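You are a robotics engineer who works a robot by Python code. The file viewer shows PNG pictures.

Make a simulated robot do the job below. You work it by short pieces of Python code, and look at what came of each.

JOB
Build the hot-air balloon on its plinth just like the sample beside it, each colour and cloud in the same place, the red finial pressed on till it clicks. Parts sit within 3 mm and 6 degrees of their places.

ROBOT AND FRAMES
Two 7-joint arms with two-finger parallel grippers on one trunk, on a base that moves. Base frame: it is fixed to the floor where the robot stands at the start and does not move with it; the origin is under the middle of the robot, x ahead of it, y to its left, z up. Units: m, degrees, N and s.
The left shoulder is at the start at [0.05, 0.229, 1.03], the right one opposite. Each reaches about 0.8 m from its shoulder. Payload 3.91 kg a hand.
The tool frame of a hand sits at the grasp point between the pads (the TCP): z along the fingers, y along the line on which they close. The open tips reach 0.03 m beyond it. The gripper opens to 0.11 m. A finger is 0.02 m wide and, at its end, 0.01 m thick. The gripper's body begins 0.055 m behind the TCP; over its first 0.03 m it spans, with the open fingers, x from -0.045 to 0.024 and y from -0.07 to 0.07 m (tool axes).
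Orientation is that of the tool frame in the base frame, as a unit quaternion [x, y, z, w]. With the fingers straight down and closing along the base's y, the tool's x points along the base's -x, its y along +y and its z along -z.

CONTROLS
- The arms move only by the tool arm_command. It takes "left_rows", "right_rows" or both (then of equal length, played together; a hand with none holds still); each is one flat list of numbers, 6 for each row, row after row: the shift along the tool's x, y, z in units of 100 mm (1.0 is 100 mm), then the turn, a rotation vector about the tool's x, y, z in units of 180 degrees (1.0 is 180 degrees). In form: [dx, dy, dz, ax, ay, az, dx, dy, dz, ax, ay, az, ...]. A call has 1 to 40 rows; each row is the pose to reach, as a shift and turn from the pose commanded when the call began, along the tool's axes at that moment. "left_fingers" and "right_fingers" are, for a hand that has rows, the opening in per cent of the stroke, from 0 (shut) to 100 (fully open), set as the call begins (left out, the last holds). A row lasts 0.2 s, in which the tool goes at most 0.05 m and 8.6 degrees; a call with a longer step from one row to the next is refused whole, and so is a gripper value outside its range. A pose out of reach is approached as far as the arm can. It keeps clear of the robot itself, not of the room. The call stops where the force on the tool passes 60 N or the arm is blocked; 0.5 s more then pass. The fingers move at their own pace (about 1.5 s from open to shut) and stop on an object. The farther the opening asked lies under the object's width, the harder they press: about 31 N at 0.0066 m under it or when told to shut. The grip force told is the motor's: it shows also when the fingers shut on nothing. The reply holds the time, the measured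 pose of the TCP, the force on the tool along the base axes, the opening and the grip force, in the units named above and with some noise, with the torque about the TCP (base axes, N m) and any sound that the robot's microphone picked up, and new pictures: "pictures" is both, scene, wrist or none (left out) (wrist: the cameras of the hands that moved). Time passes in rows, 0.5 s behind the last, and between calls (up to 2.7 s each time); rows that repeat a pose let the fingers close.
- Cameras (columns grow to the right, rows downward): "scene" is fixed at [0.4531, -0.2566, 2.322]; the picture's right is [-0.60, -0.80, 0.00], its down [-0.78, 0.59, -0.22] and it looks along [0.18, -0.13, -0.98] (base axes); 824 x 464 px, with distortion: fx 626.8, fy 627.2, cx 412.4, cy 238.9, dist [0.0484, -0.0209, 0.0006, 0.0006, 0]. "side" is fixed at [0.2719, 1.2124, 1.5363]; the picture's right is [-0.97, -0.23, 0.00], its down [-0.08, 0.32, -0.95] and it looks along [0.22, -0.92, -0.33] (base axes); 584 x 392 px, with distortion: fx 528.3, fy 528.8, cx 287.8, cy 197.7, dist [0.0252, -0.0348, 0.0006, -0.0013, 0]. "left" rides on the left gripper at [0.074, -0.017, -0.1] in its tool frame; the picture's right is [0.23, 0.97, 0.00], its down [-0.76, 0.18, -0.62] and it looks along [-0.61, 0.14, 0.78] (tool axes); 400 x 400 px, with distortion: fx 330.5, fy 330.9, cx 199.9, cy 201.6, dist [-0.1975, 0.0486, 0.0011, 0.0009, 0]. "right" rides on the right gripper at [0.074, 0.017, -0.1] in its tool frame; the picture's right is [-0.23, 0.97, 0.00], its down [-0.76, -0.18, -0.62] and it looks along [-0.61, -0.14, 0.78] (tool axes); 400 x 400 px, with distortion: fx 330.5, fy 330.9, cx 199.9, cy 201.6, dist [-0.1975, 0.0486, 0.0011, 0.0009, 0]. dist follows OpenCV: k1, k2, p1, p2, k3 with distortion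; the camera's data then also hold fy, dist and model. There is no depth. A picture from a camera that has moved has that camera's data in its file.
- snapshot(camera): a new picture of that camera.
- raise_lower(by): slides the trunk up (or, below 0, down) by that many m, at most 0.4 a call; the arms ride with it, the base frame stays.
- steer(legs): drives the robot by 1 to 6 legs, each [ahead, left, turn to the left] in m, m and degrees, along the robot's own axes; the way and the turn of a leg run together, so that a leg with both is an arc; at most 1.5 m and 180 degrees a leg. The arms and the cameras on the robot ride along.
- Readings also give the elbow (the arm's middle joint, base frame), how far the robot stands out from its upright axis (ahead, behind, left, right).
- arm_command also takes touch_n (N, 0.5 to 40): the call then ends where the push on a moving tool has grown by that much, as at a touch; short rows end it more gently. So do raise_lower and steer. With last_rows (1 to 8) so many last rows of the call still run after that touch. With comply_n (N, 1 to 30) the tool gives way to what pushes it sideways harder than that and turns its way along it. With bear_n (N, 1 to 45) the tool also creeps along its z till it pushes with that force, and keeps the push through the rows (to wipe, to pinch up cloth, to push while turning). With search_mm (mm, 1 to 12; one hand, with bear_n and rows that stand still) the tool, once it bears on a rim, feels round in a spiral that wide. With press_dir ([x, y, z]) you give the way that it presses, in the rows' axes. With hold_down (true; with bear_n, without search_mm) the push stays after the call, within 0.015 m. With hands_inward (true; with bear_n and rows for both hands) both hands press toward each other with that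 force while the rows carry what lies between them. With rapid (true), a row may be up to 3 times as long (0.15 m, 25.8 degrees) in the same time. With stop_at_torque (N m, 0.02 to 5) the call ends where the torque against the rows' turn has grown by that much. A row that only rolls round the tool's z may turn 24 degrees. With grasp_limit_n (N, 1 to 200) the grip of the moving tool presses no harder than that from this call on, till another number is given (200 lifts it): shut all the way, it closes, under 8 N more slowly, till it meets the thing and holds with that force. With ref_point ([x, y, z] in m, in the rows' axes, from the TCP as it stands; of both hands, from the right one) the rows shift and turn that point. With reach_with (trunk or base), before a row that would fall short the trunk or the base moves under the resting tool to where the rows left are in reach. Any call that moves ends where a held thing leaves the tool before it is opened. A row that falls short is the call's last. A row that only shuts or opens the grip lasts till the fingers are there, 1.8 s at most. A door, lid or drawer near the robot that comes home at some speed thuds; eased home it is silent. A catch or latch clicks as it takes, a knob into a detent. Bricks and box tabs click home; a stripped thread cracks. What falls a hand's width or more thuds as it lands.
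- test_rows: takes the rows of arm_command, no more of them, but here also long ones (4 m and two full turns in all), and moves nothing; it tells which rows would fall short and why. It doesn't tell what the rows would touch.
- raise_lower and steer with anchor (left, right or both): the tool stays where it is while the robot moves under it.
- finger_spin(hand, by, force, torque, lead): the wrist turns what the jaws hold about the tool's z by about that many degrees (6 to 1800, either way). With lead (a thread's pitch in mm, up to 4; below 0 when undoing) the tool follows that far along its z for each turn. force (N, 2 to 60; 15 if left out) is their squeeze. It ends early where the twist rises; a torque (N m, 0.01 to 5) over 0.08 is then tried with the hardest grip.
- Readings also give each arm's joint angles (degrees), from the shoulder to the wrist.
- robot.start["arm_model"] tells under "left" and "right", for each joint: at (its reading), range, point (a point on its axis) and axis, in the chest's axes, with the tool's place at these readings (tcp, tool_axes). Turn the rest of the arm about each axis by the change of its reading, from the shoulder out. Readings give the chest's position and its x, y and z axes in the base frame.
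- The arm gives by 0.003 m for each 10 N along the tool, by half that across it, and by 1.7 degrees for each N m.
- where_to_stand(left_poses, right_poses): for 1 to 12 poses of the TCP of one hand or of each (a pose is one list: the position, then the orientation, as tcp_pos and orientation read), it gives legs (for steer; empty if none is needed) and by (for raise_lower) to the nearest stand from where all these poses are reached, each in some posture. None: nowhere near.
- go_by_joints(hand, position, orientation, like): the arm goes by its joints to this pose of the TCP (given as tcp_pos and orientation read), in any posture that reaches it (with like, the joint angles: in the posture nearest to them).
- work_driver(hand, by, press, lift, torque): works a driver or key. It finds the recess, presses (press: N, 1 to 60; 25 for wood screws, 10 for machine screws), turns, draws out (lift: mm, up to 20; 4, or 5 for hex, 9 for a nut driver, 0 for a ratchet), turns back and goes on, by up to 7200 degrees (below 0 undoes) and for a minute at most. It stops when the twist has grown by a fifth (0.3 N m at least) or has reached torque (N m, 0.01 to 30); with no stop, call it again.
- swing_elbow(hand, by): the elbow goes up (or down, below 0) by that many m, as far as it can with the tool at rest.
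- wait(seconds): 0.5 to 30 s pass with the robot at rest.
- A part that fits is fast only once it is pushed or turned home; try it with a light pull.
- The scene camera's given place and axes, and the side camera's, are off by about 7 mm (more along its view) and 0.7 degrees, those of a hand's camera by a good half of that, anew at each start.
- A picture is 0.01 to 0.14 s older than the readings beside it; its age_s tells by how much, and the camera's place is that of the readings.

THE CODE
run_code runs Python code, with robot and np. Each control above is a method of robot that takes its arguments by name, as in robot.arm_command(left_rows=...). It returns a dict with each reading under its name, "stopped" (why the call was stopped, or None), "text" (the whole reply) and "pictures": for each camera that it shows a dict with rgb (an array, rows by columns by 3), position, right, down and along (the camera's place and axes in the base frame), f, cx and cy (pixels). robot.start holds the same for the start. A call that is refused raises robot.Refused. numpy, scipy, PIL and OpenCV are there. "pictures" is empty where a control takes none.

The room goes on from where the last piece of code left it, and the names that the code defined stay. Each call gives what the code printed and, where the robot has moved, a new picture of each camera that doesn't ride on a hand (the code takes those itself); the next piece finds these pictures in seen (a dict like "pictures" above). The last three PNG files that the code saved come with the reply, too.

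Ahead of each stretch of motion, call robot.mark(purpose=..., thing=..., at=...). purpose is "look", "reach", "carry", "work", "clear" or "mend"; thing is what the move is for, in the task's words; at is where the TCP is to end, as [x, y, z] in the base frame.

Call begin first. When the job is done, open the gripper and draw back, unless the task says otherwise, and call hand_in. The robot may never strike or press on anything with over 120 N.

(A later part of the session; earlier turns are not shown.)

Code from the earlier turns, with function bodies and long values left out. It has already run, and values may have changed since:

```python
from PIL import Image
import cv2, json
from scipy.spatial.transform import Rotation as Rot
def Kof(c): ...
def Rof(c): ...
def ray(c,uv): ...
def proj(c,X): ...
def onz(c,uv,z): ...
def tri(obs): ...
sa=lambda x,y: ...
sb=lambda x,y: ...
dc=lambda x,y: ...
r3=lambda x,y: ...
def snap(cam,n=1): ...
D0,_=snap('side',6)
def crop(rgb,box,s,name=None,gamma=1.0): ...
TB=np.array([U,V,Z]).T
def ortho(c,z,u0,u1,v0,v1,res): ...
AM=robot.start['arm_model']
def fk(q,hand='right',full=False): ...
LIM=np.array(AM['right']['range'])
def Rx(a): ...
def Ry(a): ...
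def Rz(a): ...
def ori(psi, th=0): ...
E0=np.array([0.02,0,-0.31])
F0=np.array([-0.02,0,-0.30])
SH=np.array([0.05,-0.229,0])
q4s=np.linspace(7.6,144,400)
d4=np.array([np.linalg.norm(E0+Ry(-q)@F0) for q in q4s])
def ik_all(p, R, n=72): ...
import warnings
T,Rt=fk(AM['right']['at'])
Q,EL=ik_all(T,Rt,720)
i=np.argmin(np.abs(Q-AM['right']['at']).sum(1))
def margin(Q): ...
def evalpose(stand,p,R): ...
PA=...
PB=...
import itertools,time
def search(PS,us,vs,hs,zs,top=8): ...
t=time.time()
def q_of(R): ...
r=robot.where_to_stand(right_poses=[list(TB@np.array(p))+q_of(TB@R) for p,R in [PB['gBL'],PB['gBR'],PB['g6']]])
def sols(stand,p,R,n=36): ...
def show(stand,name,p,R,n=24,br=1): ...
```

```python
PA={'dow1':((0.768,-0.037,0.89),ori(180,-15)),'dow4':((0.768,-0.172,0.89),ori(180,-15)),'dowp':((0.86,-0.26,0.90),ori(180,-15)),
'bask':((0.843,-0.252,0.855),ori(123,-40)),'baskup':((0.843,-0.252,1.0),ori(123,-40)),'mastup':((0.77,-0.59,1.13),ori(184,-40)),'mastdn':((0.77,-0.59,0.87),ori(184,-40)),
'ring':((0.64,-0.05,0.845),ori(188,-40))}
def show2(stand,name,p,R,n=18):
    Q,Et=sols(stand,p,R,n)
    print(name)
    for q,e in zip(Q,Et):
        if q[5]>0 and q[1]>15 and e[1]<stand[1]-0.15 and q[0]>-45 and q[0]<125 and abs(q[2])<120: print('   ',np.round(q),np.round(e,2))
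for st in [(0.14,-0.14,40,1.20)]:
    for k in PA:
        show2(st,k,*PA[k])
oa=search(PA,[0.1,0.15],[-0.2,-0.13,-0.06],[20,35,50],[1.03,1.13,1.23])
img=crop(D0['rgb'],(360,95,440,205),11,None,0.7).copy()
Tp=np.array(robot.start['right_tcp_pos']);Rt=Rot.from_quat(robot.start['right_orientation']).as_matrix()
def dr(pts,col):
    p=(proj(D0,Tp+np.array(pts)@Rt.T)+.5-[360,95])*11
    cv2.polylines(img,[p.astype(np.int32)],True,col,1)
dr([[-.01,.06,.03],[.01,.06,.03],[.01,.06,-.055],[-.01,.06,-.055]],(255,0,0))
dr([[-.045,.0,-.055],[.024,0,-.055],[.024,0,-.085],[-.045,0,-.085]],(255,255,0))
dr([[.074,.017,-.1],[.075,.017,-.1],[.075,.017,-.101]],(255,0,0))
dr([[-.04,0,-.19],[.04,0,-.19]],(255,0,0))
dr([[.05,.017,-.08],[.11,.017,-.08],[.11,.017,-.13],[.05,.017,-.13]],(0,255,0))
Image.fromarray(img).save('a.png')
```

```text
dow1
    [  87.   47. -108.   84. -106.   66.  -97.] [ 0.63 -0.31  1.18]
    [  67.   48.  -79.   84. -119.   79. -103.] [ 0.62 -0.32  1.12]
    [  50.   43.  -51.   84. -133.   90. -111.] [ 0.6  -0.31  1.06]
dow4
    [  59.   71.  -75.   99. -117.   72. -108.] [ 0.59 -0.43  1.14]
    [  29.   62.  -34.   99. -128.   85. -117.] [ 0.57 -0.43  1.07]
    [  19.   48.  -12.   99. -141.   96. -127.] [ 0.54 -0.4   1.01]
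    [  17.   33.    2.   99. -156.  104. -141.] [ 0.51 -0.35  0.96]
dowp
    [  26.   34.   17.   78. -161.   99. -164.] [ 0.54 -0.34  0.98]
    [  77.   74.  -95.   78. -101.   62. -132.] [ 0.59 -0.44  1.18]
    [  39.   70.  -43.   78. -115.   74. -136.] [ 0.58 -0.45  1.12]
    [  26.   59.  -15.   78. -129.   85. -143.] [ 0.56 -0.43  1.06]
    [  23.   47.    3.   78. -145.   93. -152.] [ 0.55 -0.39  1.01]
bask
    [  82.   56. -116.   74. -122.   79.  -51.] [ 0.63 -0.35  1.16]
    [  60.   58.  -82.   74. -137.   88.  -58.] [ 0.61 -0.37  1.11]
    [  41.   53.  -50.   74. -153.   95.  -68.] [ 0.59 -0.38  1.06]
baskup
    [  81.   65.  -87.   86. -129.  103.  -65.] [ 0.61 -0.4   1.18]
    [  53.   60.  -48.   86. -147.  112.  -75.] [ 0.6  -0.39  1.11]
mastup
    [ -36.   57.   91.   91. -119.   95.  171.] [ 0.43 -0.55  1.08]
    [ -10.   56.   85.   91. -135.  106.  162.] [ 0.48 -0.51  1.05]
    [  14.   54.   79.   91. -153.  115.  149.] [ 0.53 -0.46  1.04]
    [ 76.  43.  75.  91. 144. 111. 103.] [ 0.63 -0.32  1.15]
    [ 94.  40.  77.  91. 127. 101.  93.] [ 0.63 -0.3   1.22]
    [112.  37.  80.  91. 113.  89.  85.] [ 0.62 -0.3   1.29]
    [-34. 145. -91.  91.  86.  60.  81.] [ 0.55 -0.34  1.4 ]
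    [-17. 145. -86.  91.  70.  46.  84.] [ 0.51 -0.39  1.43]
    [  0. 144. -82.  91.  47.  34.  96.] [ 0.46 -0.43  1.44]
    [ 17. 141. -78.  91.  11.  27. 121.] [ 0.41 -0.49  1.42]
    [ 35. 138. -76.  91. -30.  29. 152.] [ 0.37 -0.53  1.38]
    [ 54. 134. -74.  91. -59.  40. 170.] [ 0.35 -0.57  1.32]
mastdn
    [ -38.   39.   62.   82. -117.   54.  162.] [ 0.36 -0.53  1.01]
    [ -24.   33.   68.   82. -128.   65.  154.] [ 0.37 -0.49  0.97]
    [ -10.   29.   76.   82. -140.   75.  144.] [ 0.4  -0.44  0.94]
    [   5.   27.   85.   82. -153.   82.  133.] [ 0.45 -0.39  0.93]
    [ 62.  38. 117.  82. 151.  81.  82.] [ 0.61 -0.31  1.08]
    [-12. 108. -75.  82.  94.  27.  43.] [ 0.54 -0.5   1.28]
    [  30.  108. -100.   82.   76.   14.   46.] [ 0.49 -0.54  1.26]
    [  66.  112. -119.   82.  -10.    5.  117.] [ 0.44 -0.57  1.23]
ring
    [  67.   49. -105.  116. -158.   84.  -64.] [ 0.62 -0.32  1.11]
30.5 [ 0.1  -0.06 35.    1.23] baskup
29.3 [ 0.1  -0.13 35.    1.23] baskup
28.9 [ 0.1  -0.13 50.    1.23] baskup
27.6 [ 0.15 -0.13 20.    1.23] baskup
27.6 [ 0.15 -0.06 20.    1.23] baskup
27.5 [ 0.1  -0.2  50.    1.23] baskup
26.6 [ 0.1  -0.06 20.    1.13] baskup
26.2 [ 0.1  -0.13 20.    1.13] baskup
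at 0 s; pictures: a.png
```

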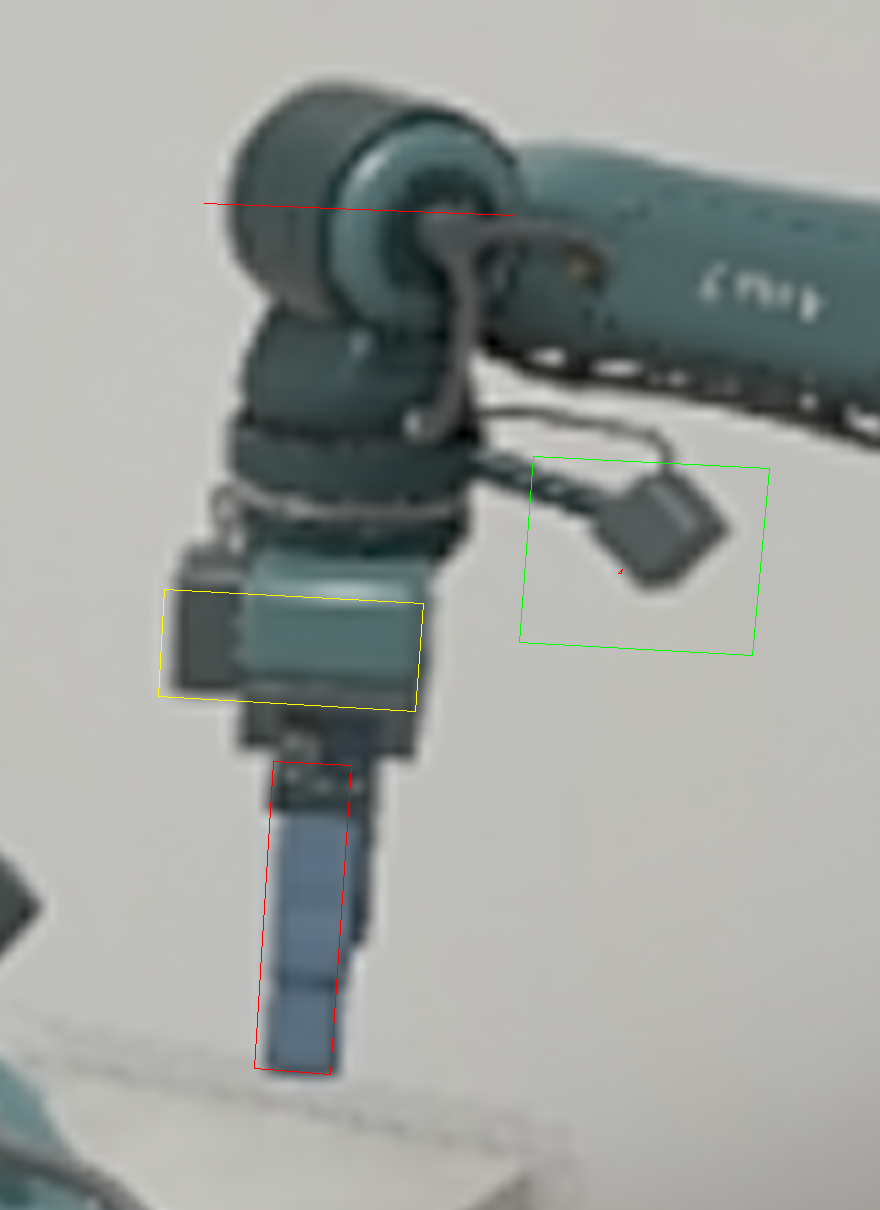

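```python
from scipy.spatial.transform import Slerp
def dense(keys,ds=0.04,da=10):
    out=[keys[0]]
    for (p0,a0),(p1,a1) in zip(keys[:-1],keys[1:]):
        p0,p1,a0,a1=map(np.array,(p0,p1,a0,a1))
        n=int(max(1,np.ceil(np.linalg.norm(p1-p0)/ds),np.ceil(np.abs(a1-a0).max()/da)))
        for i in range(1,n+1): out.append((p0+(p1-p0)*i/n,a0+(a1-a0)*i/n))
    return out
def dp(stand,keys,q0=None,verbose=False,ds=0.04):
    path=dense(keys,ds); prev=None; hist=[]
    for p,a in path:
        Q,Et=sols(stand,p,ori(*a),60)
        if len(Q):
            El=(Et-[stand[0],stand[1],stand[3]])@Rz(stand[2])
            ok=(Et[:,1]>-0.70)&((Et[:,2]>0.97)|(Et[:,0]<0.48))&(np.hypot(El[:,0],El[:,1])>0.27)&(El[:,1]<-0.14)
            Q=Q[ok];Et=Et[ok]
        if len(Q)==0: return 1e9,(p,a)
        m=margin(Q); c=(np.maximum(0,35-m)/10)**2+(np.maximum(0,30-np.abs(Q[:,5]))/10)**2+(np.maximum(0,15-np.abs(Q[:,1]-90))/10)**2
        if prev is None:
            C=c+(0 if q0 is None else ((Q-q0)**2).sum(1)/50); B=None
        else:
            M=prev[1][:,None]+((prev[0][:,None]-Q[None])**2).sum(2)/400
            B=M.argmin(0); C=M.min(0)+c
        prev=(Q,C); hist.append((Q,Et,B))
    i=C.argmin(); tot=C[i]; seq=[]
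    for Q,Et,B in hist[::-1]:
        seq.append((Q[i],Et[i])); 
        if B is not None: i=B[i]
    seq=seq[::-1]
    if verbose:
        for (p,a),(q,e) in list(zip(path,seq))[::verbose]: print(np.round(p,2),np.round(a),np.round(q),np.round(e,2))
    return tot,seq
KA=[((0.70,-0.10,1.05),(190,-5)),((0.768,-0.037,0.89),(180,-15)),((0.768,-0.172,0.93),(180,-15)),((0.86,-0.26,0.90),(180,-15)),((0.83,-0.23,0.95),(140,-35)),
((0.843,-0.252,0.855),(123,-43)),((0.82,-0.27,0.97),(130,-43)),((0.77,-0.5,1.13),(175,-43)),((0.77,-0.59,1.13),(184,-43)),((0.77,-0.59,0.87),(184,-43)),((0.68,-0.58,0.97),(184,-43)),((0.62,-0.06,0.93),(188,-43)),((0.64,-0.05,0.845),(188,-43))]
res=[]
t=time.time()
for st in itertools.product([0.08,0.15],[-0.25,-0.17,-0.09],[10,25,40,52],[1.03,1.13,1.23]):
    res.append((dp(st,KA)[0],st))
res.sort(key=lambda x:x[0])
for r_ in res[:16]: print(r_)
print(time.time()-t)
_=dp(res[0][1],KA,verbose=3)
```

```text
(np.float64(53.06282630709966), (0.15, -0.09, 10, 1.23))
(np.float64(71.92475221994088), (0.08, -0.17, 25, 1.13))
(np.float64(72.50076425079796), (0.08, -0.09, 25, 1.13))
(np.float64(75.10014166297722), (0.15, -0.09, 10, 1.13))
(np.float64(76.32503732874683), (0.08, -0.09, 40, 1.23))
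(np.float64(78.90550331812399), (0.08, -0.17, 25, 1.03))
(np.float64(79.43286620194314), (0.08, -0.17, 40, 1.23))
(np.float64(80.26805052219618), (0.15, -0.09, 10, 1.03))
(np.float64(85.52651223742133), (0.15, -0.17, 10, 1.13))
(np.float64(87.21949036877994), (0.15, -0.17, 10, 1.03))
(np.float64(91.39725738123832), (0.08, -0.09, 25, 1.03))
(np.float64(98.31102716609783), (0.15, -0.09, 25, 1.23))
(np.float64(100.62860303247659), (0.15, -0.17, 25, 1.23))
(np.float64(108.04143180668318), (0.08, -0.09, 52, 1.23))
(np.float64(108.5114951021002), (0.08, -0.25, 52, 1.23))
(np.float64(108.88549452520846), (0.08, -0.17, 52, 1.23))
11.030964612960815
[ 0.7  -0.1   1.05] [190  -5] [  99.   24. -102.   81.   95.  -81.   56.] [ 0.54 -0.37  1.27]
[ 0.74 -0.06  0.95] [184. -11.] [  86.   15. -100.   66.   81.  -72.   60.] [ 0.55 -0.31  1.2 ]
[ 0.77 -0.07  0.9 ] [180. -15.] [ 77.  12. -95.  57.  70. -68.  60.] [ 0.54 -0.3   1.16]
[ 0.77 -0.17  0.93] [180. -15.] [ 71.  30. -81.  74.  62. -76.  55.] [ 0.52 -0.4   1.14]
[ 0.84 -0.24  0.91] [180. -15.] [ 71.  27. -78.  50.  66. -69.  35.] [ 0.53 -0.38  1.14]
[ 0.84 -0.24  0.92] [160. -25.] [ 73.  29. -83.  57.  55. -69.  65.] [ 0.53 -0.39  1.15]
[ 0.83 -0.24  0.92] [134. -38.] [  78.   20. -100.   55.   50.  -77.  102.] [ 0.54 -0.34  1.16]
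[ 0.84 -0.26  0.89] [125. -43.] [  74.   16. -100.   45.   45.  -78.  109.] [ 0.54 -0.32  1.14]
[ 0.81 -0.3   0.99] [136. -43.] [ 83.  36. -97.  77.  44. -85. 103.] [ 0.52 -0.43  1.19]
[ 0.8  -0.38  1.05] [152. -43.] [ 74.  58. -76.  95.  40. -79.  76.] [ 0.46 -0.53  1.18]
[ 0.78 -0.47  1.11] [169. -43.] [ 51.  70. -38.  97.  52. -73.  40.] [ 0.39 -0.57  1.17]
[ 0.77 -0.56  1.13] [181. -43.] [ 34.  71. -10.  85.  66. -71.   7.] [ 0.36 -0.58  1.16]
[ 0.77 -0.59  1.06] [184. -43.] [ 21.  67.  -1.  78.  68. -62.  -5.] [ 0.35 -0.58  1.12]
[ 0.77 -0.59  0.94] [184. -43.] [ 14.  55.   4.  72.  60. -54. -14.] [ 0.35 -0.55  1.06]
[ 0.75 -0.59  0.9 ] [184. -43.] [  9.  45.  15.  72.  54. -55. -21.] [ 0.33 -0.52  1.02]
[ 0.68 -0.58  0.97] [184. -43.] [ -5.  43.  33.  96.  52. -70. -14.] [ 0.27 -0.52  1.01]
[ 0.67 -0.47  0.96] [185. -43.] [ -6.  35.  24. 113.  39. -73.   0.] [ 0.26 -0.49  0.98]
[ 0.65 -0.36  0.95] [186. -43.] [ -3.  25.  10. 123.  22. -79.  10.] [ 0.27 -0.44  0.95]
[ 0.64 -0.25  0.94] [187. -43.] [  2.  16.  -9. 126.   4. -83.  19.] [ 0.28 -0.38  0.93]
[ 0.63 -0.13  0.94] [187. -43.] [  9.   9. -28. 120. -10. -87.  31.] [ 0.31 -0.33  0.93]
[ 0.63 -0.06  0.9 ] [188. -43.] [ 17.   7. -43. 107. -14. -84.  45.] [ 0.34 -0.31  0.94]
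at 0 s; pictures: none, as the robot has not moved
```

```python
res=[]
for st in itertools.product([0.10,0.13,0.16],[-0.16,-0.12,-0.08],[12,20],[1.13,1.18,1.23]):
    res.append((round(dp(st,KA)[0],1),st))
res.sort(key=lambda x:x[0]); print(res[:12])
import pickle,os
ST=dict(robot.start); LOG=[]; V_={}
def upd(r):
    for k,v in r.items():
        if k not in('pictures','text'): ST[k]=v
    LOG.append({k:v for k,v in r.items() if k!='pictures'})
    return r
def tcp(hand='right'):
    return TB.T@np.array(ST[hand+'_tcp_pos']), TB.T@Rot.from_quat(ST[hand+'_orientation']).as_matrix()
def angles(R):
    psi=np.degrees(np.arctan2(R[0,1],-R[1,1])); E=Rz(-psi)@R
    return psi%360, np.degrees(np.arctan2(E[0,2],-E[2,2])), np.degrees(np.arcsin(R[2,1]))
def rows_from(poses,p0,R0):
    out=[]
    for p,R in poses:
        out+=list(R0.T@(p-p0)*10)+list(Rot.from_matrix(R0.T@R).as_rotvec()/np.pi)
    return [float(x) for x in out]
def path(keys,p0,R0,vmax=0.04,wmax=7.5,blend=0.03,ramp=2.0,endv=None):
    # keys: [(p,R)] in table axes; corners rounded, speed eased in and out
    P_=[np.array(p0)]+[np.array(k[0],float) for k in keys]; Rs=[R0]+[k[1] for k in keys]
    pts=[P_[0]];qs=[Rot.from_matrix(Rs[0]).as_quat()]
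    for a,b,Ra,Rb in zip(P_[:-1],P_[1:],Rs[:-1],Rs[1:]):
        rv=Rot.from_matrix(Ra.T@Rb).as_rotvec()
        L=max(np.linalg.norm(b-a),np.degrees(np.linalg.norm(rv))/wmax*vmax); n=max(2,int(L/0.001))
        for s in np.linspace(0,1,n+1)[1:]:
            pts.append(a+(b-a)*s); q=Rot.from_matrix(Ra@Rot.from_rotvec(rv*s).as_matrix()).as_quat()
            qs.append(q if q@qs[-1]>0 else -q)
    A=np.c_[np.array(pts),np.array(qs)]; n=len(A); k=int(blend/0.001)
    if len(keys)>1 and k>0:
        B=A.copy()
        for i in range(n):
            h=min(k,i,n-1-i); B[i]=A[i-h:i+h+1].mean(0)
        A=B
    pts=A[:,:3]; rs=Rot.from_quat(A[:,3:])
    c=np.r_[0,np.cumsum(np.maximum(np.linalg.norm(np.diff(pts,axis=0),axis=1)/vmax,np.degrees((rs[:-1].inv()*rs[1:]).magnitude())/wmax)+1e-9)]
    tot=c[-1]; N=max(1,int(np.ceil(tot)))
    while True:
        i=np.arange(N)+.5; w=np.minimum(1,np.minimum(i,N-i)/ramp) if ramp>0 else np.ones(N)
        if w.sum()>=tot: break
        N+=1
    s=np.cumsum(w)/w.sum()*tot; s[-1]=tot
    sl=Slerp(c,rs)
    return [(np.array([np.interp(x,c,pts[:,j]) for j in range(3)]),sl(min(x,c[-1])).as_matrix()) for x in s]
def status(r=None,hand='right'):
    p,R=tcp(hand)
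    print('t',ST['clock'],'p',p,'ang',np.round(angles(R),2),'F',TB.T@np.array(ST[hand+'_ft_force']),'M',TB.T@np.array(ST[hand+'_moment']),'w',ST[hand+'_grip_width'],'gf',ST[hand+'_finger_force'])
    print('   q',ST[hand+'_joint angles'],'elbow',TB.T@np.array(ST[hand+'_elbow']),'chest z',ST['chest position'][2],'stopped',None if r is None else r['stopped'])
    if r is not None:
        extra=[l for l in r['text'].split('\n') if not any(l.startswith(k) for k in ('left_','right_','clock','trunk travel','robot x','stands out','chest'))]
        if extra: print('   ',extra)
def test(keys,hand='right',**kw):
    p0,R0=tcp(hand); ps=path(keys,p0,R0,**kw)
    if len(ps)>40: ps=[ps[int(i)] for i in np.round(np.linspace(0,len(ps)-1,40))]
    r=robot.test_rows(**{hand+'_rows':rows_from(ps,p0,R0)}); print(len(ps),'rows:',r['text'])
def mark(purpose,thing,p): robot.mark(purpose=purpose,thing=thing,at=[float(x) for x in TB@np.array(p)])
pl,Rl=tcp('left'); print(pl,angles(Rl))
LT=[(TB.T@np.array([0.42,0.20,1.02]),TB.T@Rz(15)@TB@Rl),(TB.T@np.array([0.30,0.36,0.86]),TB.T@Rz(40)@TB@Rl)]
test(LT,'left')
```

```text
[(np.float64(57.0), (0.13, -0.08, 12, 1.18)), (np.float64(57.8), (0.1, -0.08, 20, 1.23)), (np.float64(57.9), (0.1, -0.08, 20, 1.18)), (np.float64(60.4), (0.16, -0.08, 12, 1.23)), (np.float64(61.3), (0.1, -0.12, 20, 1.18)), (np.float64(61.9), (0.13, -0.12, 12, 1.18)), (np.float64(62.1), (0.13, -0.08, 20, 1.23)), (np.float64(62.4), (0.16, -0.12, 12, 1.23)), (np.float64(62.8), (0.13, -0.12, 20, 1.23)), (np.float64(64.8), (0.13, -0.12, 12, 1.13)), (np.float64(65.6), (0.13, -0.08, 12, 1.13)), (np.float64(68.2), (0.1, -0.12, 20, 1.13))]
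[0.4593 0.1394 1.0474] (np.float64(199.7), np.float64(0.0), np.float64(0.0))
15 rows: every row is in reach
at 0 s; pictures: scene, side
```

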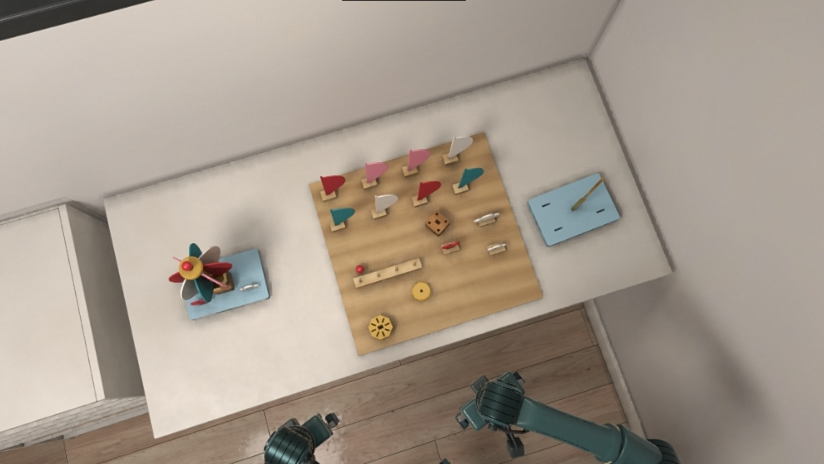

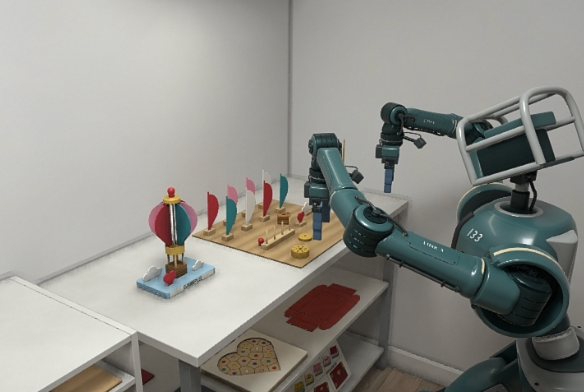

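```python
VIEWS={}
def keep(name,r=None,n=3):
    c,_=snap('right',n)
    c['tcp']=tcp(); c['w']=ST['right_grip_width']
    VIEWS[name]=c; return c
def go(keys,hand='right',fingers=None,hold=0,pk={},**kw):
    p0,R0=tcp(hand); ps=path(keys,p0,R0,**pk); ps+= [ps[-1]]*hold
    a={hand+'_rows':rows_from(ps,p0,R0)}
    if fingers is not None: a[hand+'_fingers']=fingers
    r=upd(robot.arm_command(**a,**kw)); print(len(ps),'rows'); status(r,hand); return r
keep('start')
mark('clear','left hand out of the work area',LT[-1][0])
r=go(LT,'left')
mark('reach','dowels on the board',(0.545,-0.324,1.227))
r=upd(robot.raise_lower(by=0.15)); status(r); keep('raised')
r=upd(robot.steer(legs=[[0.071,-0.145,0]])); status(r); print(r['text']); c=keep('standA')
crop(c['rgb'],(0,0,400,400),3,'a.png')
```

```text
15 rows
t 3.5 p [0.1614 0.4375 0.8595] ang [239.83   0.15  -0.07] F [0.5044 0.0744 0.    ] M [ 0.0034 -0.0094  0.02  ] w 0.11 gf 0.0
   q [105.6, 91.8, -100.8, 132.4, -86.9, 93.9, -99.2] elbow [-0.1267  0.5279  1.0304] chest z 1.029 stopped None
    ["left joints allow a turn about the tool's z of: [70.0, -270.0]"]
t 5.8 p [ 0.4292 -0.2152  1.2276] ang [199.59   0.     0.  ] F [ 0.1546  0.1616 -0.7   ] M [ 0.0101 -0.0282  0.01  ] w 0.1096 gf 0.0
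   q [-5.2, 119.4, 33.2, 109.0, -52.6, 102.6, -146.5] elbow [ 0.242  -0.4361  1.3365] chest z 1.1789 stopped None
t 8.1 p [ 0.5448 -0.3267  1.227 ] ang [199.47   0.     0.  ] F [-0.1476 -0.4777 -0.7   ] M [ 0.0007 -0.0316 -0.02  ] w 0.1096 gf 0.1
   q [-5.2, 119.5, 33.2, 108.9, -52.6, 102.6, -146.5] elbow [ 0.3582 -0.5482  1.3395] chest z 1.1803 stopped None
clock: 8.1
left_tcp_pos: [0.3715, 0.214, 1.0106]
left_orientation: [-0.342, 0.94, -0.001, -0.002]
left_ft_force: [-0.9, -0.7, 0.0]
left_moment: [-0.01, 0.02, 0.01]
left_grip_width: 0.11
left_finger_force: 0.1
left_joint angles: [111.1, 91.8, -106.1, 132.2, -86.9, 94.2, -99.3]
left_elbow: [0.1329, 0.3943, 1.1786]
right_tcp_pos: [0.4028, -0.4912, 1.227]
right_orientation: [0.002, 1.0, 0.0, 0.0]
right_ft_force: [-0.3, -0.4, -0.7]
right_moment: [-0.01, -0.03, -0.02]
right_grip_width: 0.1096
right_finger_force: 0.1
right_joint angles: [-5.2, 119.5, 33.2, 108.9, -52.6, 102.6, -146.5]
right_elbow: [0.1524, -0.6369, 1.3395]
trunk travel left (down, up): [-0.4, 0.103]
robot x, y, heading: [0.0699, -0.145, -0.2]
stands out: [0.379, 0.295, 0.602, 0.567]
chest position: [0.0709, -0.1458, 1.1803]
chest axes: [[1.0, -0.0016, 0.0], [0.0016, 1.0, 0.0003], [0.0, -0.0003, 1.0]]
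at 8 s; pictures: scene, side, a.png
```

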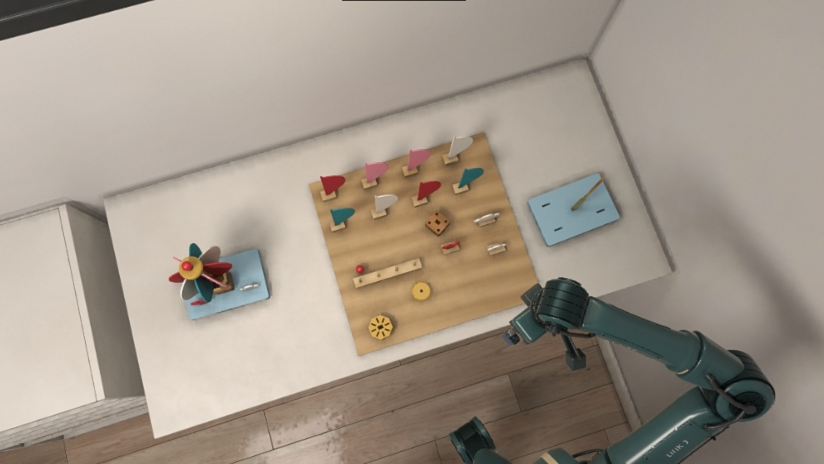

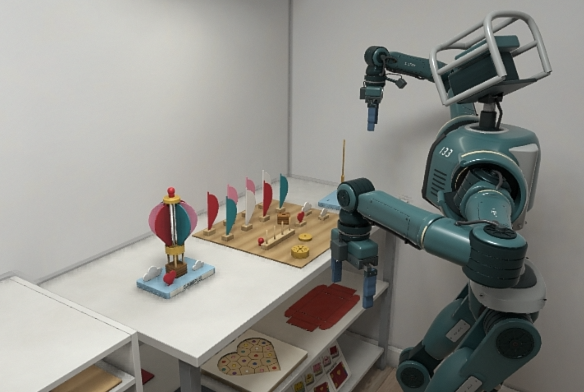

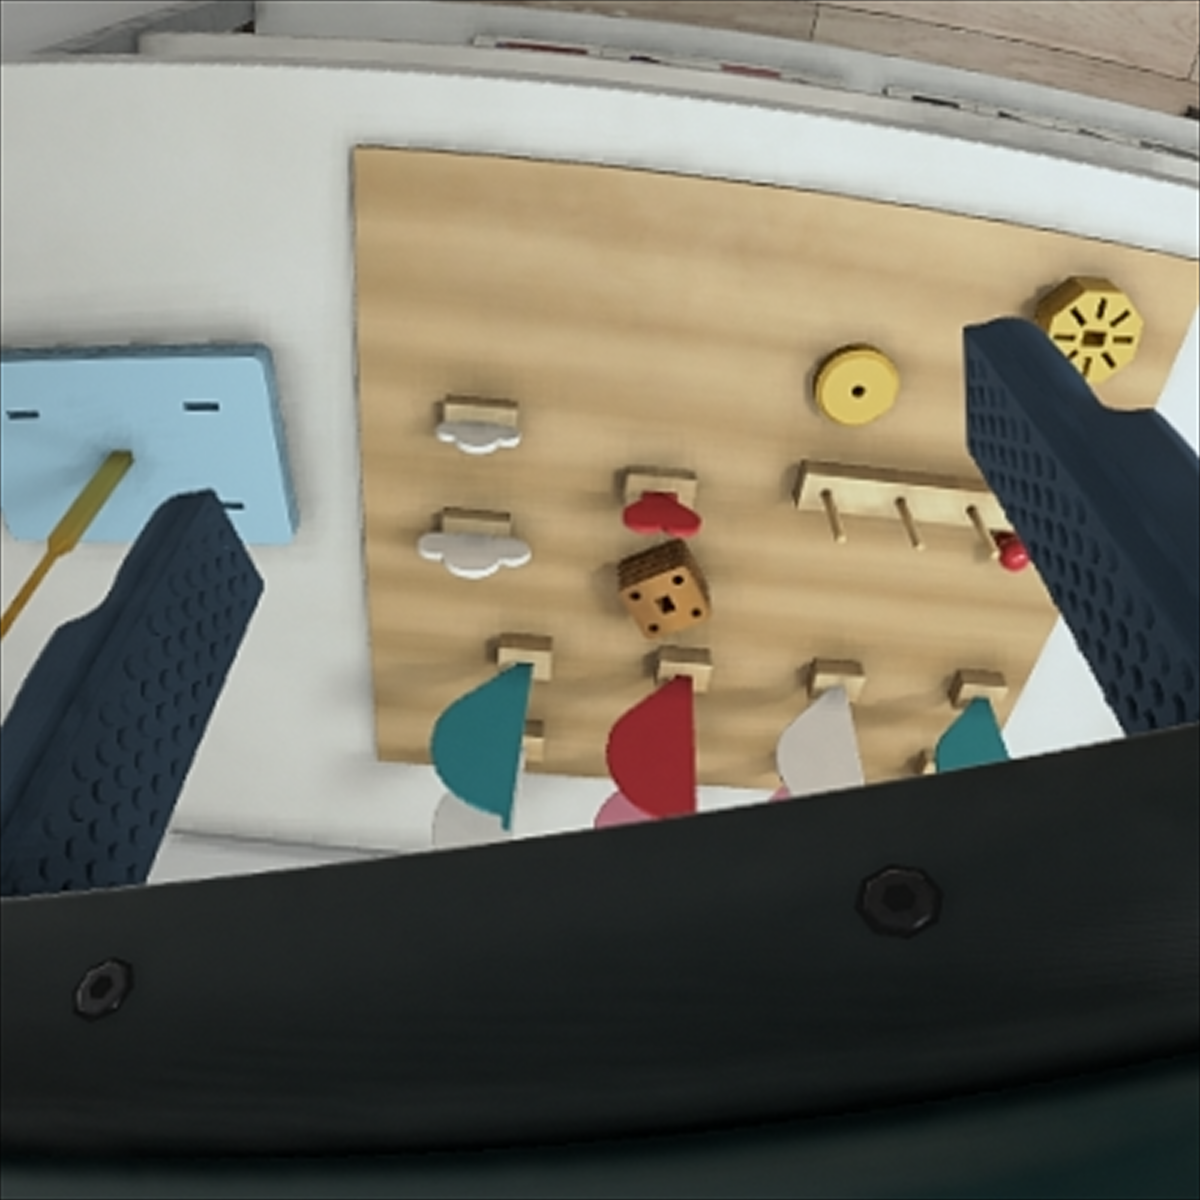

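```python
S1,_=snap('scene',4);D1,_=snap('side',4)
crop(S1['rgb'],(420,390,680,464),5,'a.png',0.7)
crop(D1['rgb'],(380,250,584,392),6,'b.png',0.6)
cen=np.array([0.0709,-0.1458,0])
for z in (0.1,0.15,0.2):
    print(z,[np.round(onz(S1,p,z)-cen,3)[:2] for p in [(450,433),(476,417),(492,438),(466,458)]])
def up(c,box,s,name,g=1.0):
    o=crop(c['rgb'],box,s,None,g); Image.fromarray(o[::-1,::-1]).save(name)
c=VIEWS['standA']; up(c,(125,120,345,285),6,'c.png')
```

```text
0.1 [array([ 0.171, -0.111]), array([ 0.159, -0.213]), array([ 0.074, -0.214]), array([ 0.076, -0.105])]
0.15 [array([ 0.176, -0.111]), array([ 0.164, -0.211]), array([ 0.081, -0.212]), array([ 0.083, -0.105])]
0.2 [array([ 0.181, -0.111]), array([ 0.169, -0.209]), array([ 0.088, -0.21 ]), array([ 0.09 , -0.105])]
at 8 s; pictures: a.png, b.png, c.png
```

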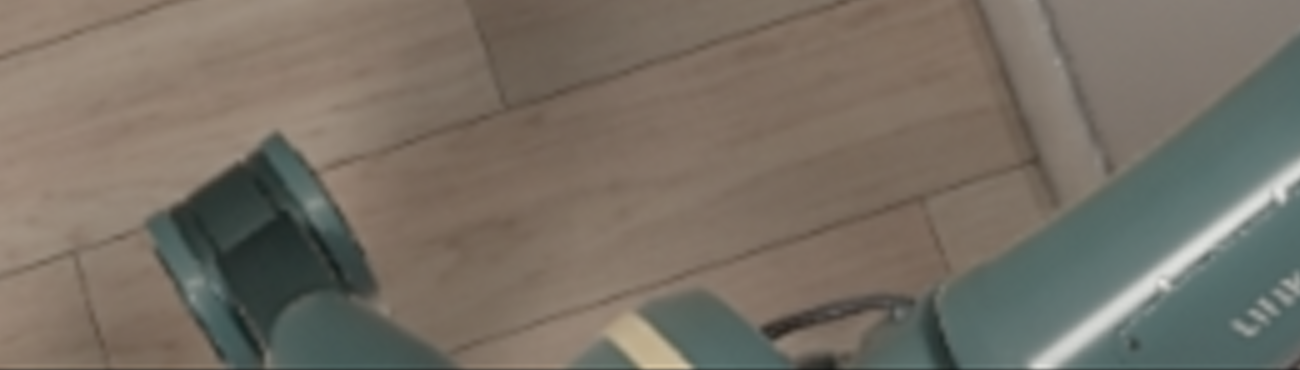

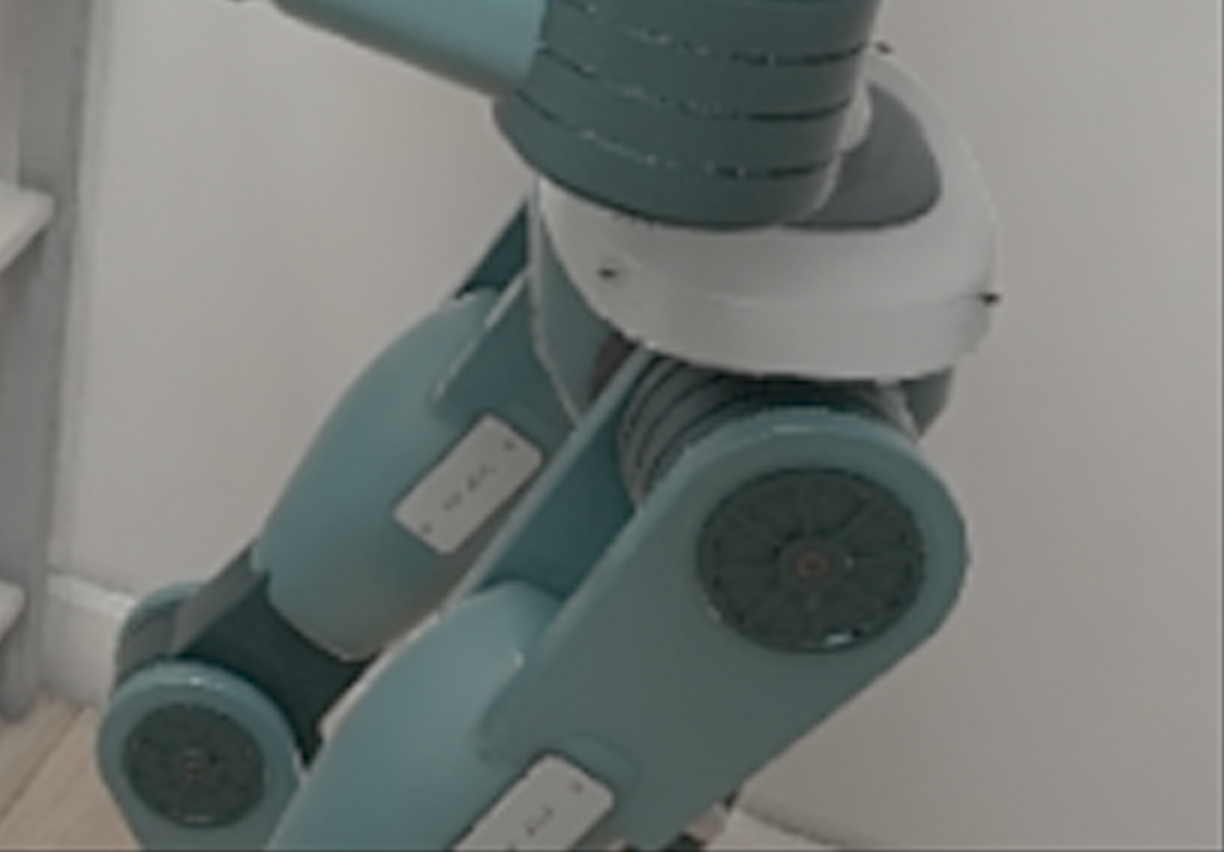

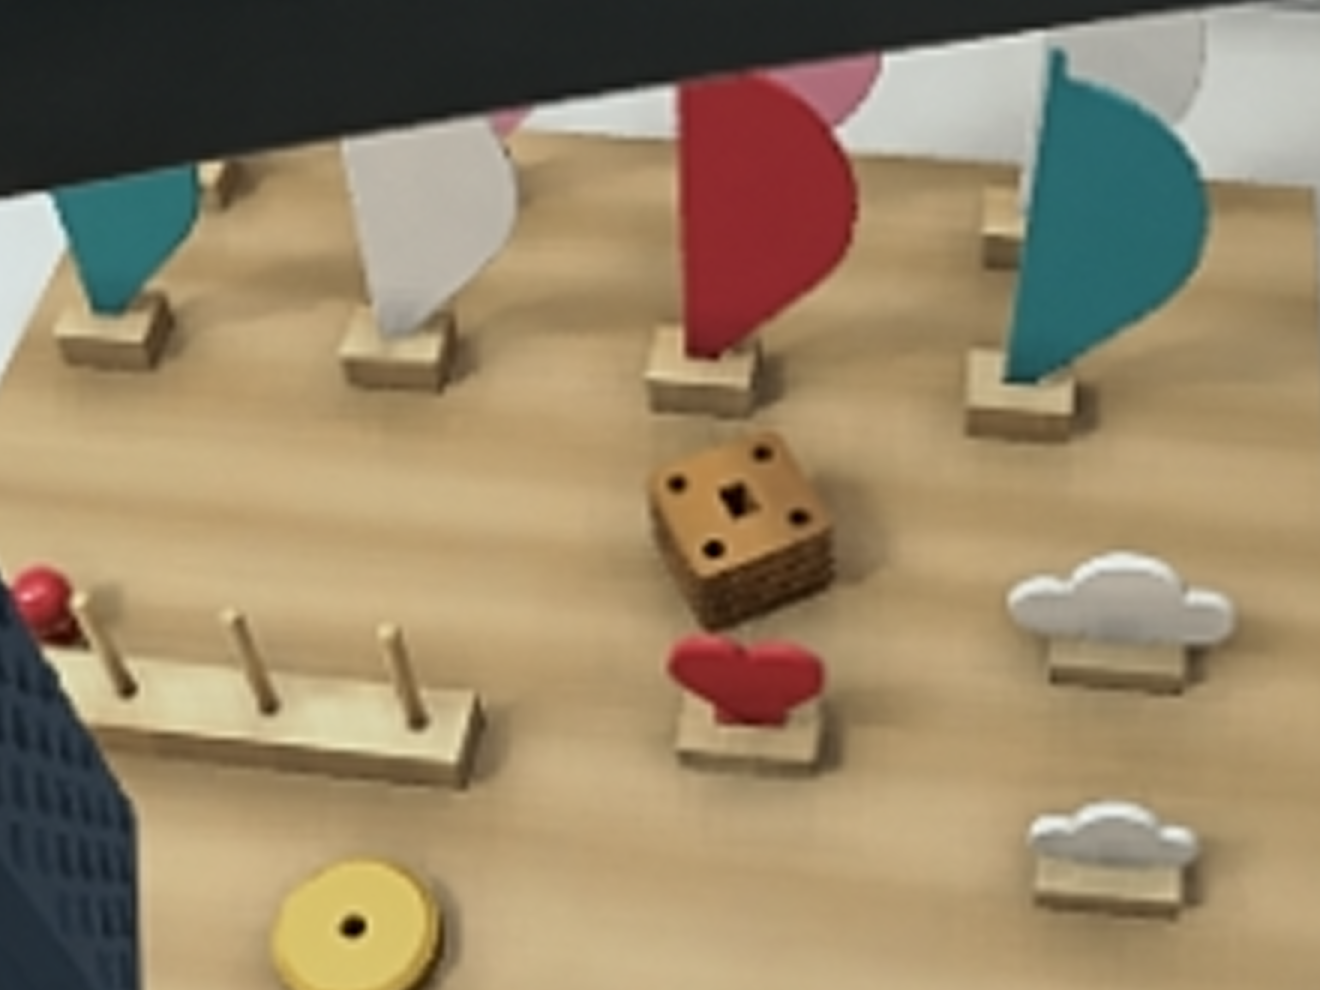

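```python
def stand():
    c=TB.T@np.array(ST['chest position']); ax=np.array(ST['chest axes'])
    return (c[0],c[1],round(ST['robot x, y, heading'][2]+19.7,2),c[2])
def fkT(q):
    st=stand(); T,Rt,pts,_=fk(q,full=True); Rc=Rz(st[2]); o=np.array([st[0],st[1],st[3]])
    return Rc@T+o,Rc@Rt,pts@Rc.T+o
print(stand())
p1=np.array([0.70,-0.17,1.04]);R1=ori(180,-15)
Q,Et=sols(stand(),p1,R1,24); q0=np.array(ST['right_joint angles'])
for q,e in zip(Q,Et):
    if q[5]<0:
        tr=np.array([fkT(q0+(q-q0)*s)[0] for s in np.linspace(0,1,21)])
        d=p1-tr[0];d/=np.linalg.norm(d); dev=np.linalg.norm(np.cross(tr-tr[0],d),axis=1).max()
        print(np.round(q),np.round(e,2),'dev',round(dev,2),'minz',tr[:,2].min().round(2),'maxu',tr[:,0].max().round(2),'mid',tr[10].round(2))
_=dp(stand(),[(tuple(p1),(180,-15))]+KA[1:],verbose=3)
```

```text
(np.float64(0.11589875030525887), np.float64(-0.11336635161139862), 19.5, np.float64(1.1803))
[ 133.   31. -146.   96.  112.  -55.   64.] [ 0.49 -0.39  1.35] dev 0.18 minz 1.03 maxu 0.76 mid [ 0.72 -0.21  1.27]
[ 124.   40. -131.   96.  100.  -65.   68.] [ 0.5  -0.42  1.31] dev 0.19 minz 1.04 maxu 0.79 mid [ 0.74 -0.25  1.28]
[ 112.   45. -112.   96.   90.  -77.   69.] [ 0.51 -0.44  1.26] dev 0.21 minz 1.04 maxu 0.81 mid [ 0.75 -0.28  1.3 ]
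[ 96.  47. -90.  96.  80. -88.  68.] [ 0.52 -0.44  1.2 ] dev 0.23 minz 1.04 maxu 0.83 mid [ 0.76 -0.31  1.31]
[ 80.  45. -69.  96.  70. -99.  65.] [ 0.52 -0.43  1.15] dev 0.25 minz 1.04 maxu 0.84 mid [ 0.76 -0.33  1.33]
[  67.   40.  -50.   96.   59. -109.   60.] [ 0.52 -0.41  1.1 ] dev 0.27 minz 1.04 maxu 0.84 mid [ 0.77 -0.35  1.34]
[-56. 140.  49.  96. 100. -65.  68.] [ 0.5  -0.42  1.31] dev 0.26 minz 1.04 maxu 0.78 mid [ 0.67 -0.07  1.32]
[ 0.7  -0.17  1.04] [180 -15] [ 109.   46. -108.   96.   88.  -79.   69.] [ 0.52 -0.44  1.25]
[ 0.73 -0.1   0.97] [180. -15.] [  93.   33. -101.   80.   80.  -75.   69.] [ 0.55 -0.37  1.19]
[ 0.77 -0.04  0.89] [180. -15.] [ 82.  16. -97.  53.  76. -70.  61.] [ 0.54 -0.27  1.14]
[ 0.77 -0.14  0.92] [180. -15.] [ 81.  35. -90.  72.  72. -75.  60.] [ 0.54 -0.38  1.14]
[ 0.81 -0.22  0.92] [180. -15.] [ 84.  40. -95.  63.  79. -69.  46.] [ 0.54 -0.4   1.15]
[ 0.85 -0.25  0.91] [170. -20.] [ 81.  39. -90.  54.  72. -67.  50.] [ 0.54 -0.4   1.14]
[ 0.83 -0.23  0.95] [140. -35.] [  90.   34. -106.   65.   61.  -79.   98.] [ 0.54 -0.37  1.18]
[ 0.84 -0.25  0.86] [123. -43.] [  78.   20. -110.   38.   58.  -76.  110.] [ 0.54 -0.3   1.11]
[ 0.82 -0.27  0.97] [130. -43.] [  96.   36. -114.   70.   60.  -84.  110.] [ 0.54 -0.38  1.2 ]
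[ 0.8  -0.36  1.03] [147. -43.] [ 81.  61. -79.  92.  43. -87.  83.] [ 0.48 -0.5   1.16]
[ 0.78 -0.44  1.09] [164. -43.] [ 53.  74. -36.  98.  49. -81.  50.] [ 0.42 -0.56  1.14]
[ 0.77 -0.53  1.13] [178. -43.] [ 23.  77.   7.  89.  63. -78.  17.] [ 0.38 -0.58  1.13]
[ 0.77 -0.59  1.09] [184. -43.] [ 13.  71.  23.  79.  64. -77.  -4.] [ 0.38 -0.58  1.09]
[ 0.77 -0.59  0.98] [184. -43.] [  0.  63.  25.  79.  62. -63.  -7.] [ 0.35 -0.57  1.05]
[ 0.77 -0.59  0.87] [184. -43.] [  5.  48.  25.  70.  53. -57. -19.] [ 0.35 -0.52  0.98]
[ 0.7  -0.58  0.94] [184. -43.] [ -8.  44.  44.  94.  51. -74. -13.] [ 0.3  -0.53  0.97]
[ 0.67 -0.51  0.96] [185. -43.] [ -9.  38.  42. 112.  45. -81.  -2.] [ 0.29 -0.51  0.95]
[ 0.66 -0.39  0.96] [185. -43.] [ -2.  28.  28. 125.  29. -88.   7.] [ 0.3  -0.46  0.91]
[ 0.65 -0.28  0.95] [186. -43.] [  4.  18.   8. 130.  11. -93.  15.] [ 0.31 -0.39  0.89]
[ 0.63 -0.17  0.94] [187. -43.] [ 10.   8. -10. 127.  -7. -95.  21.] [ 0.32 -0.32  0.88]
[ 0.62 -0.06  0.93] [188. -43.] [ 20.   4. -30. 115. -15. -97.  37.] [ 0.36 -0.28  0.89]
[ 0.64 -0.05  0.84] [188. -43.] [ 20.  11. -38. 102. -12. -83.  49.] [ 0.37 -0.32  0.9 ]
at 8 s; pictures: none, as the robot has not moved
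```

```python
mark('reach','dowel',p1)
r=upd(robot.go_by_joints(hand='right',position=(TB@p1).tolist(),orientation=q_of(TB@R1),like=[118,43,-121,96,95,-71,69])); status(r)
c=keep('in1'); up(c,(0,0,400,400),3,'a.png')
```

```text
t 13.8 p [ 0.7    -0.1713  1.04  ] ang [180.04 -15.32  -0.26] F [-0.229   0.3429  1.4   ] M [ 0.0034 -0.0094 -0.01  ] w 0.1096 gf 0.0
   q [115.6, 44.4, -117.6, 96.5, 92.7, -73.7, 69.0] elbow [ 0.5106 -0.4302  1.2722] chest z 1.1804 stopped None
at 14 s; pictures: scene, side, a.png
```

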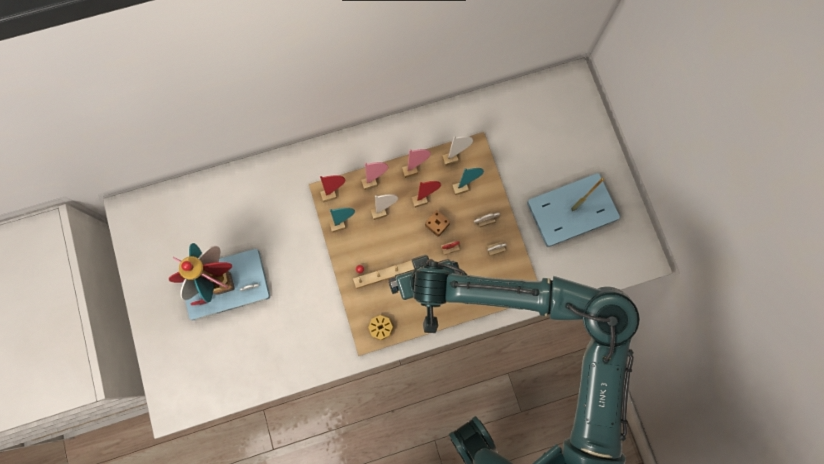

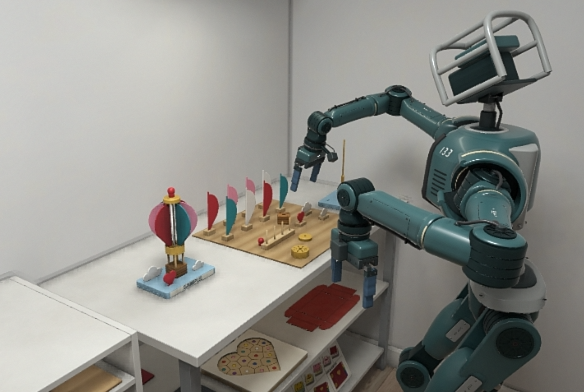

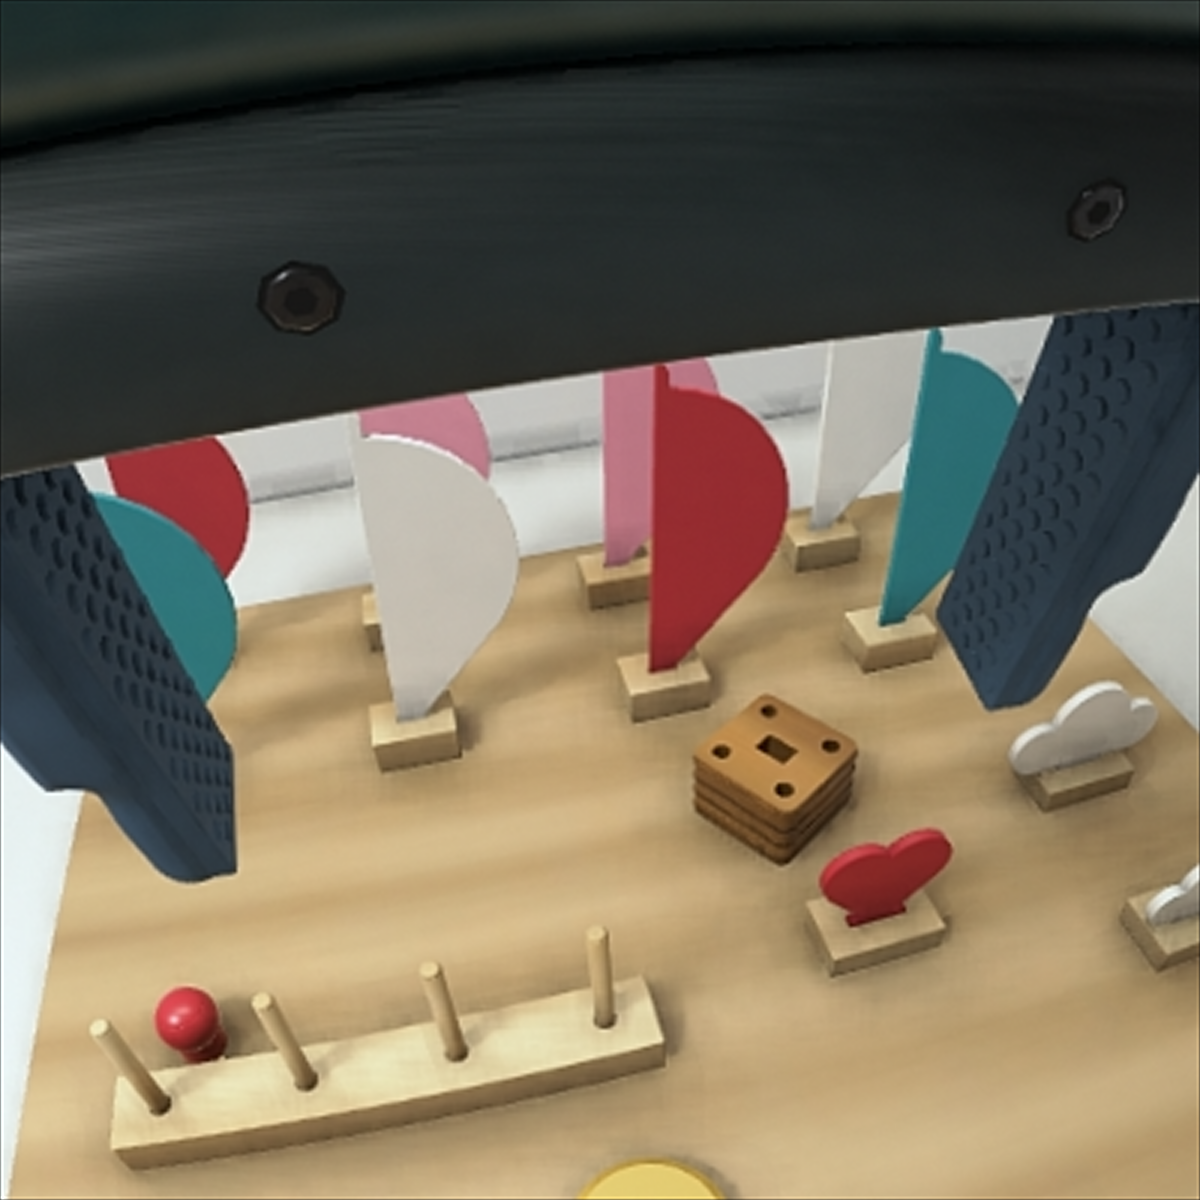

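```python
def given(c): return TB.T@np.array(c['position']), TB.T@Rof(c).T   # camera place, axes (columns) in table axes
for k,c in VIEWS.items():
    o,Rc=given(c); p,R=c['tcp']
    print(k,R.T@(o-p),np.round(Rot.from_matrix(R.T@Rc).as_rotvec(degrees=True),2))
DELTA=np.zeros(6)
def cam(c,delta=None):
    if isinstance(c,str): c=VIEWS[c]
    d=DELTA if delta is None else delta
    o,Rc=given(c); o=o+Rc@d[:3]; Rc=Rc@Rot.from_rotvec(d[3:]).as_matrix()
    e=dict(c); e.update(position=o,right=Rc[:,0],down=Rc[:,1],along=Rc[:,2]); return e
def orthoT(c,z,u0,u1,v0,v1,res,yaw=0,cen=None):
    us=np.arange(u1,u0-1e-9,-res); vs=np.arange(v1,v0-1e-9,-res)
    uu,vv=np.meshgrid(us,vs,indexing='ij')
    X=np.stack([uu,vv,np.full_like(uu,z)],-1).reshape(-1,3)
    if cen is not None: X=X@Rz(yaw).T+[cen[0],cen[1],0]
    p=proj(c,X).reshape(len(us),len(vs),2).astype(np.float32)
    return cv2.remap(np.asarray(c['rgb'],np.float32),p[...,0],p[...,1],cv2.INTER_CUBIC)
def blob(c,uv,rad=6,ch=None,th=0.5,sgn=-1,s=8):
    # centroid of the dark (sgn -1) or bright blob at uv, cut at th between blob and surround
    x0,y0=uv[0]-rad,uv[1]-rad; n=int(2*rad*s)+1
    a=cv2.warpAffine(np.asarray(c['rgb'],np.float32),np.array([[1/s,0,x0],[0,1/s,y0]]),(n,n),flags=cv2.INTER_CUBIC|cv2.WARP_INVERSE_MAP)
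    g=a.mean(2) if ch is None else a@np.array(ch,np.float32)
    g=g*-sgn
    m=n//2; w=int(1.5*s); sub=g[m-w:m+w+1,m-w:m+w+1]; iy,ix=np.unravel_index(sub.argmin(),sub.shape); iy+=m-w;ix+=m-w
    lo=g[iy,ix]; hi=np.percentile(g,70)
    for it in range(2):
        _,lab=cv2.connectedComponents((g<lo+(hi-lo)*th).astype(np.uint8)); M=(lab==lab[iy,ix]).astype(np.uint8)
        ring=(cv2.dilate(M,np.ones((int(3.5*s),)*2,np.uint8))>0)&(cv2.dilate(M,np.ones((int(2*s),)*2,np.uint8))==0)
        if ring.any(): hi=np.median(g[ring])
    ys,xs=np.nonzero(M); return np.array([x0+xs.mean()/s,y0+ys.mean()/s])
u3=lambda x,y:np.array([(1200-x)/3-.5,(1200-y)/3-.5])   # from the upturned 3x picture
OBS={}
def add(name,view,uv,ref=True,**kw):
    uv=np.array(uv,float)
    OBS.setdefault(name,{})[view]=blob(VIEWS[view],uv,**kw) if ref else uv
for n_,a,b in [('bB',(653,628),(768,711)),('bL',(696,612),(720,751)),('bR',(635,596),(830,746)),('bF',(678,579),(784,790))]:
    add(n_,'standA',r3(*a),rad=4); add(n_,'in1',u3(*b),rad=6,th=0.6)
add('bC','standA',r3(666,604),rad=7); add('bC','in1',u3(776,748),rad=10,th=0.6)
add('cap','start',r3(631,723),rad=6); add('cap','standA',r3(858,391),rad=6)
for n_,a,b in [('d4t',(841,539),(597,932)),('d3t',(919,545),(431,969)),('d2t',(995,555),(263,999))]:
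    add(n_,'standA',r3(*a),False); add(n_,'in1',u3(*b),False)
def triT(name,delta=None): return tri([(cam(v,delta),uv) for v,uv in OBS[name].items()])
for k in OBS: print(k,*triT(k))
crop(VIEWS['raised']['rgb'],(0,0,400,400),3,'a.png')
up(VIEWS['in1'],(70,100,190,190),10,'b.png')
up(VIEWS['in1'],(170,0,380,105),7,'c.png')
```

```text
start [ 0.0753  0.0177 -0.1009] [-27.39 -34.52  98.79]
raised [ 0.0728  0.0166 -0.1   ] [-27.34 -34.48  98.67]
standA [ 0.0739  0.016  -0.1002] [-27.52 -34.49  98.76]
in1 [ 0.0735  0.0166 -0.1008] [-27.25 -34.4   98.75]
bB [ 0.8517 -0.2605  0.8623] [array([-0., -0.]), array([0., 0.])]
bL [ 0.8359 -0.2369  0.8635] [array([-0. , -0.1]), array([0.1, 0.2])]
bR [ 0.8274 -0.2751  0.8634] [array([-0. , -0.1]), array([0. , 0.1])]
bF [ 0.8128 -0.2518  0.8635] [array([-0. , -0.1]), array([0.1, 0.2])]
bC [ 0.8313 -0.2559  0.8639] [array([-0. , -0.1]), array([0.1, 0.2])]
cap [ 0.6909 -0.1697  0.8404] [array([0.2, 0.1]), array([-0.2, -0.1])]
d4t [ 0.7522 -0.175   0.8957] [array([-0.,  0.]), array([-0. , -0.1])]
d3t [ 0.751  -0.1309  0.8959] [array([-0. ,  0.2]), array([-0.1, -0.3])]
d2t [ 0.749  -0.0879  0.8999] [array([ 0. , -0.1]), array([0.1, 0.3])]
at 14 s; pictures: a.png, b.png, c.png
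```

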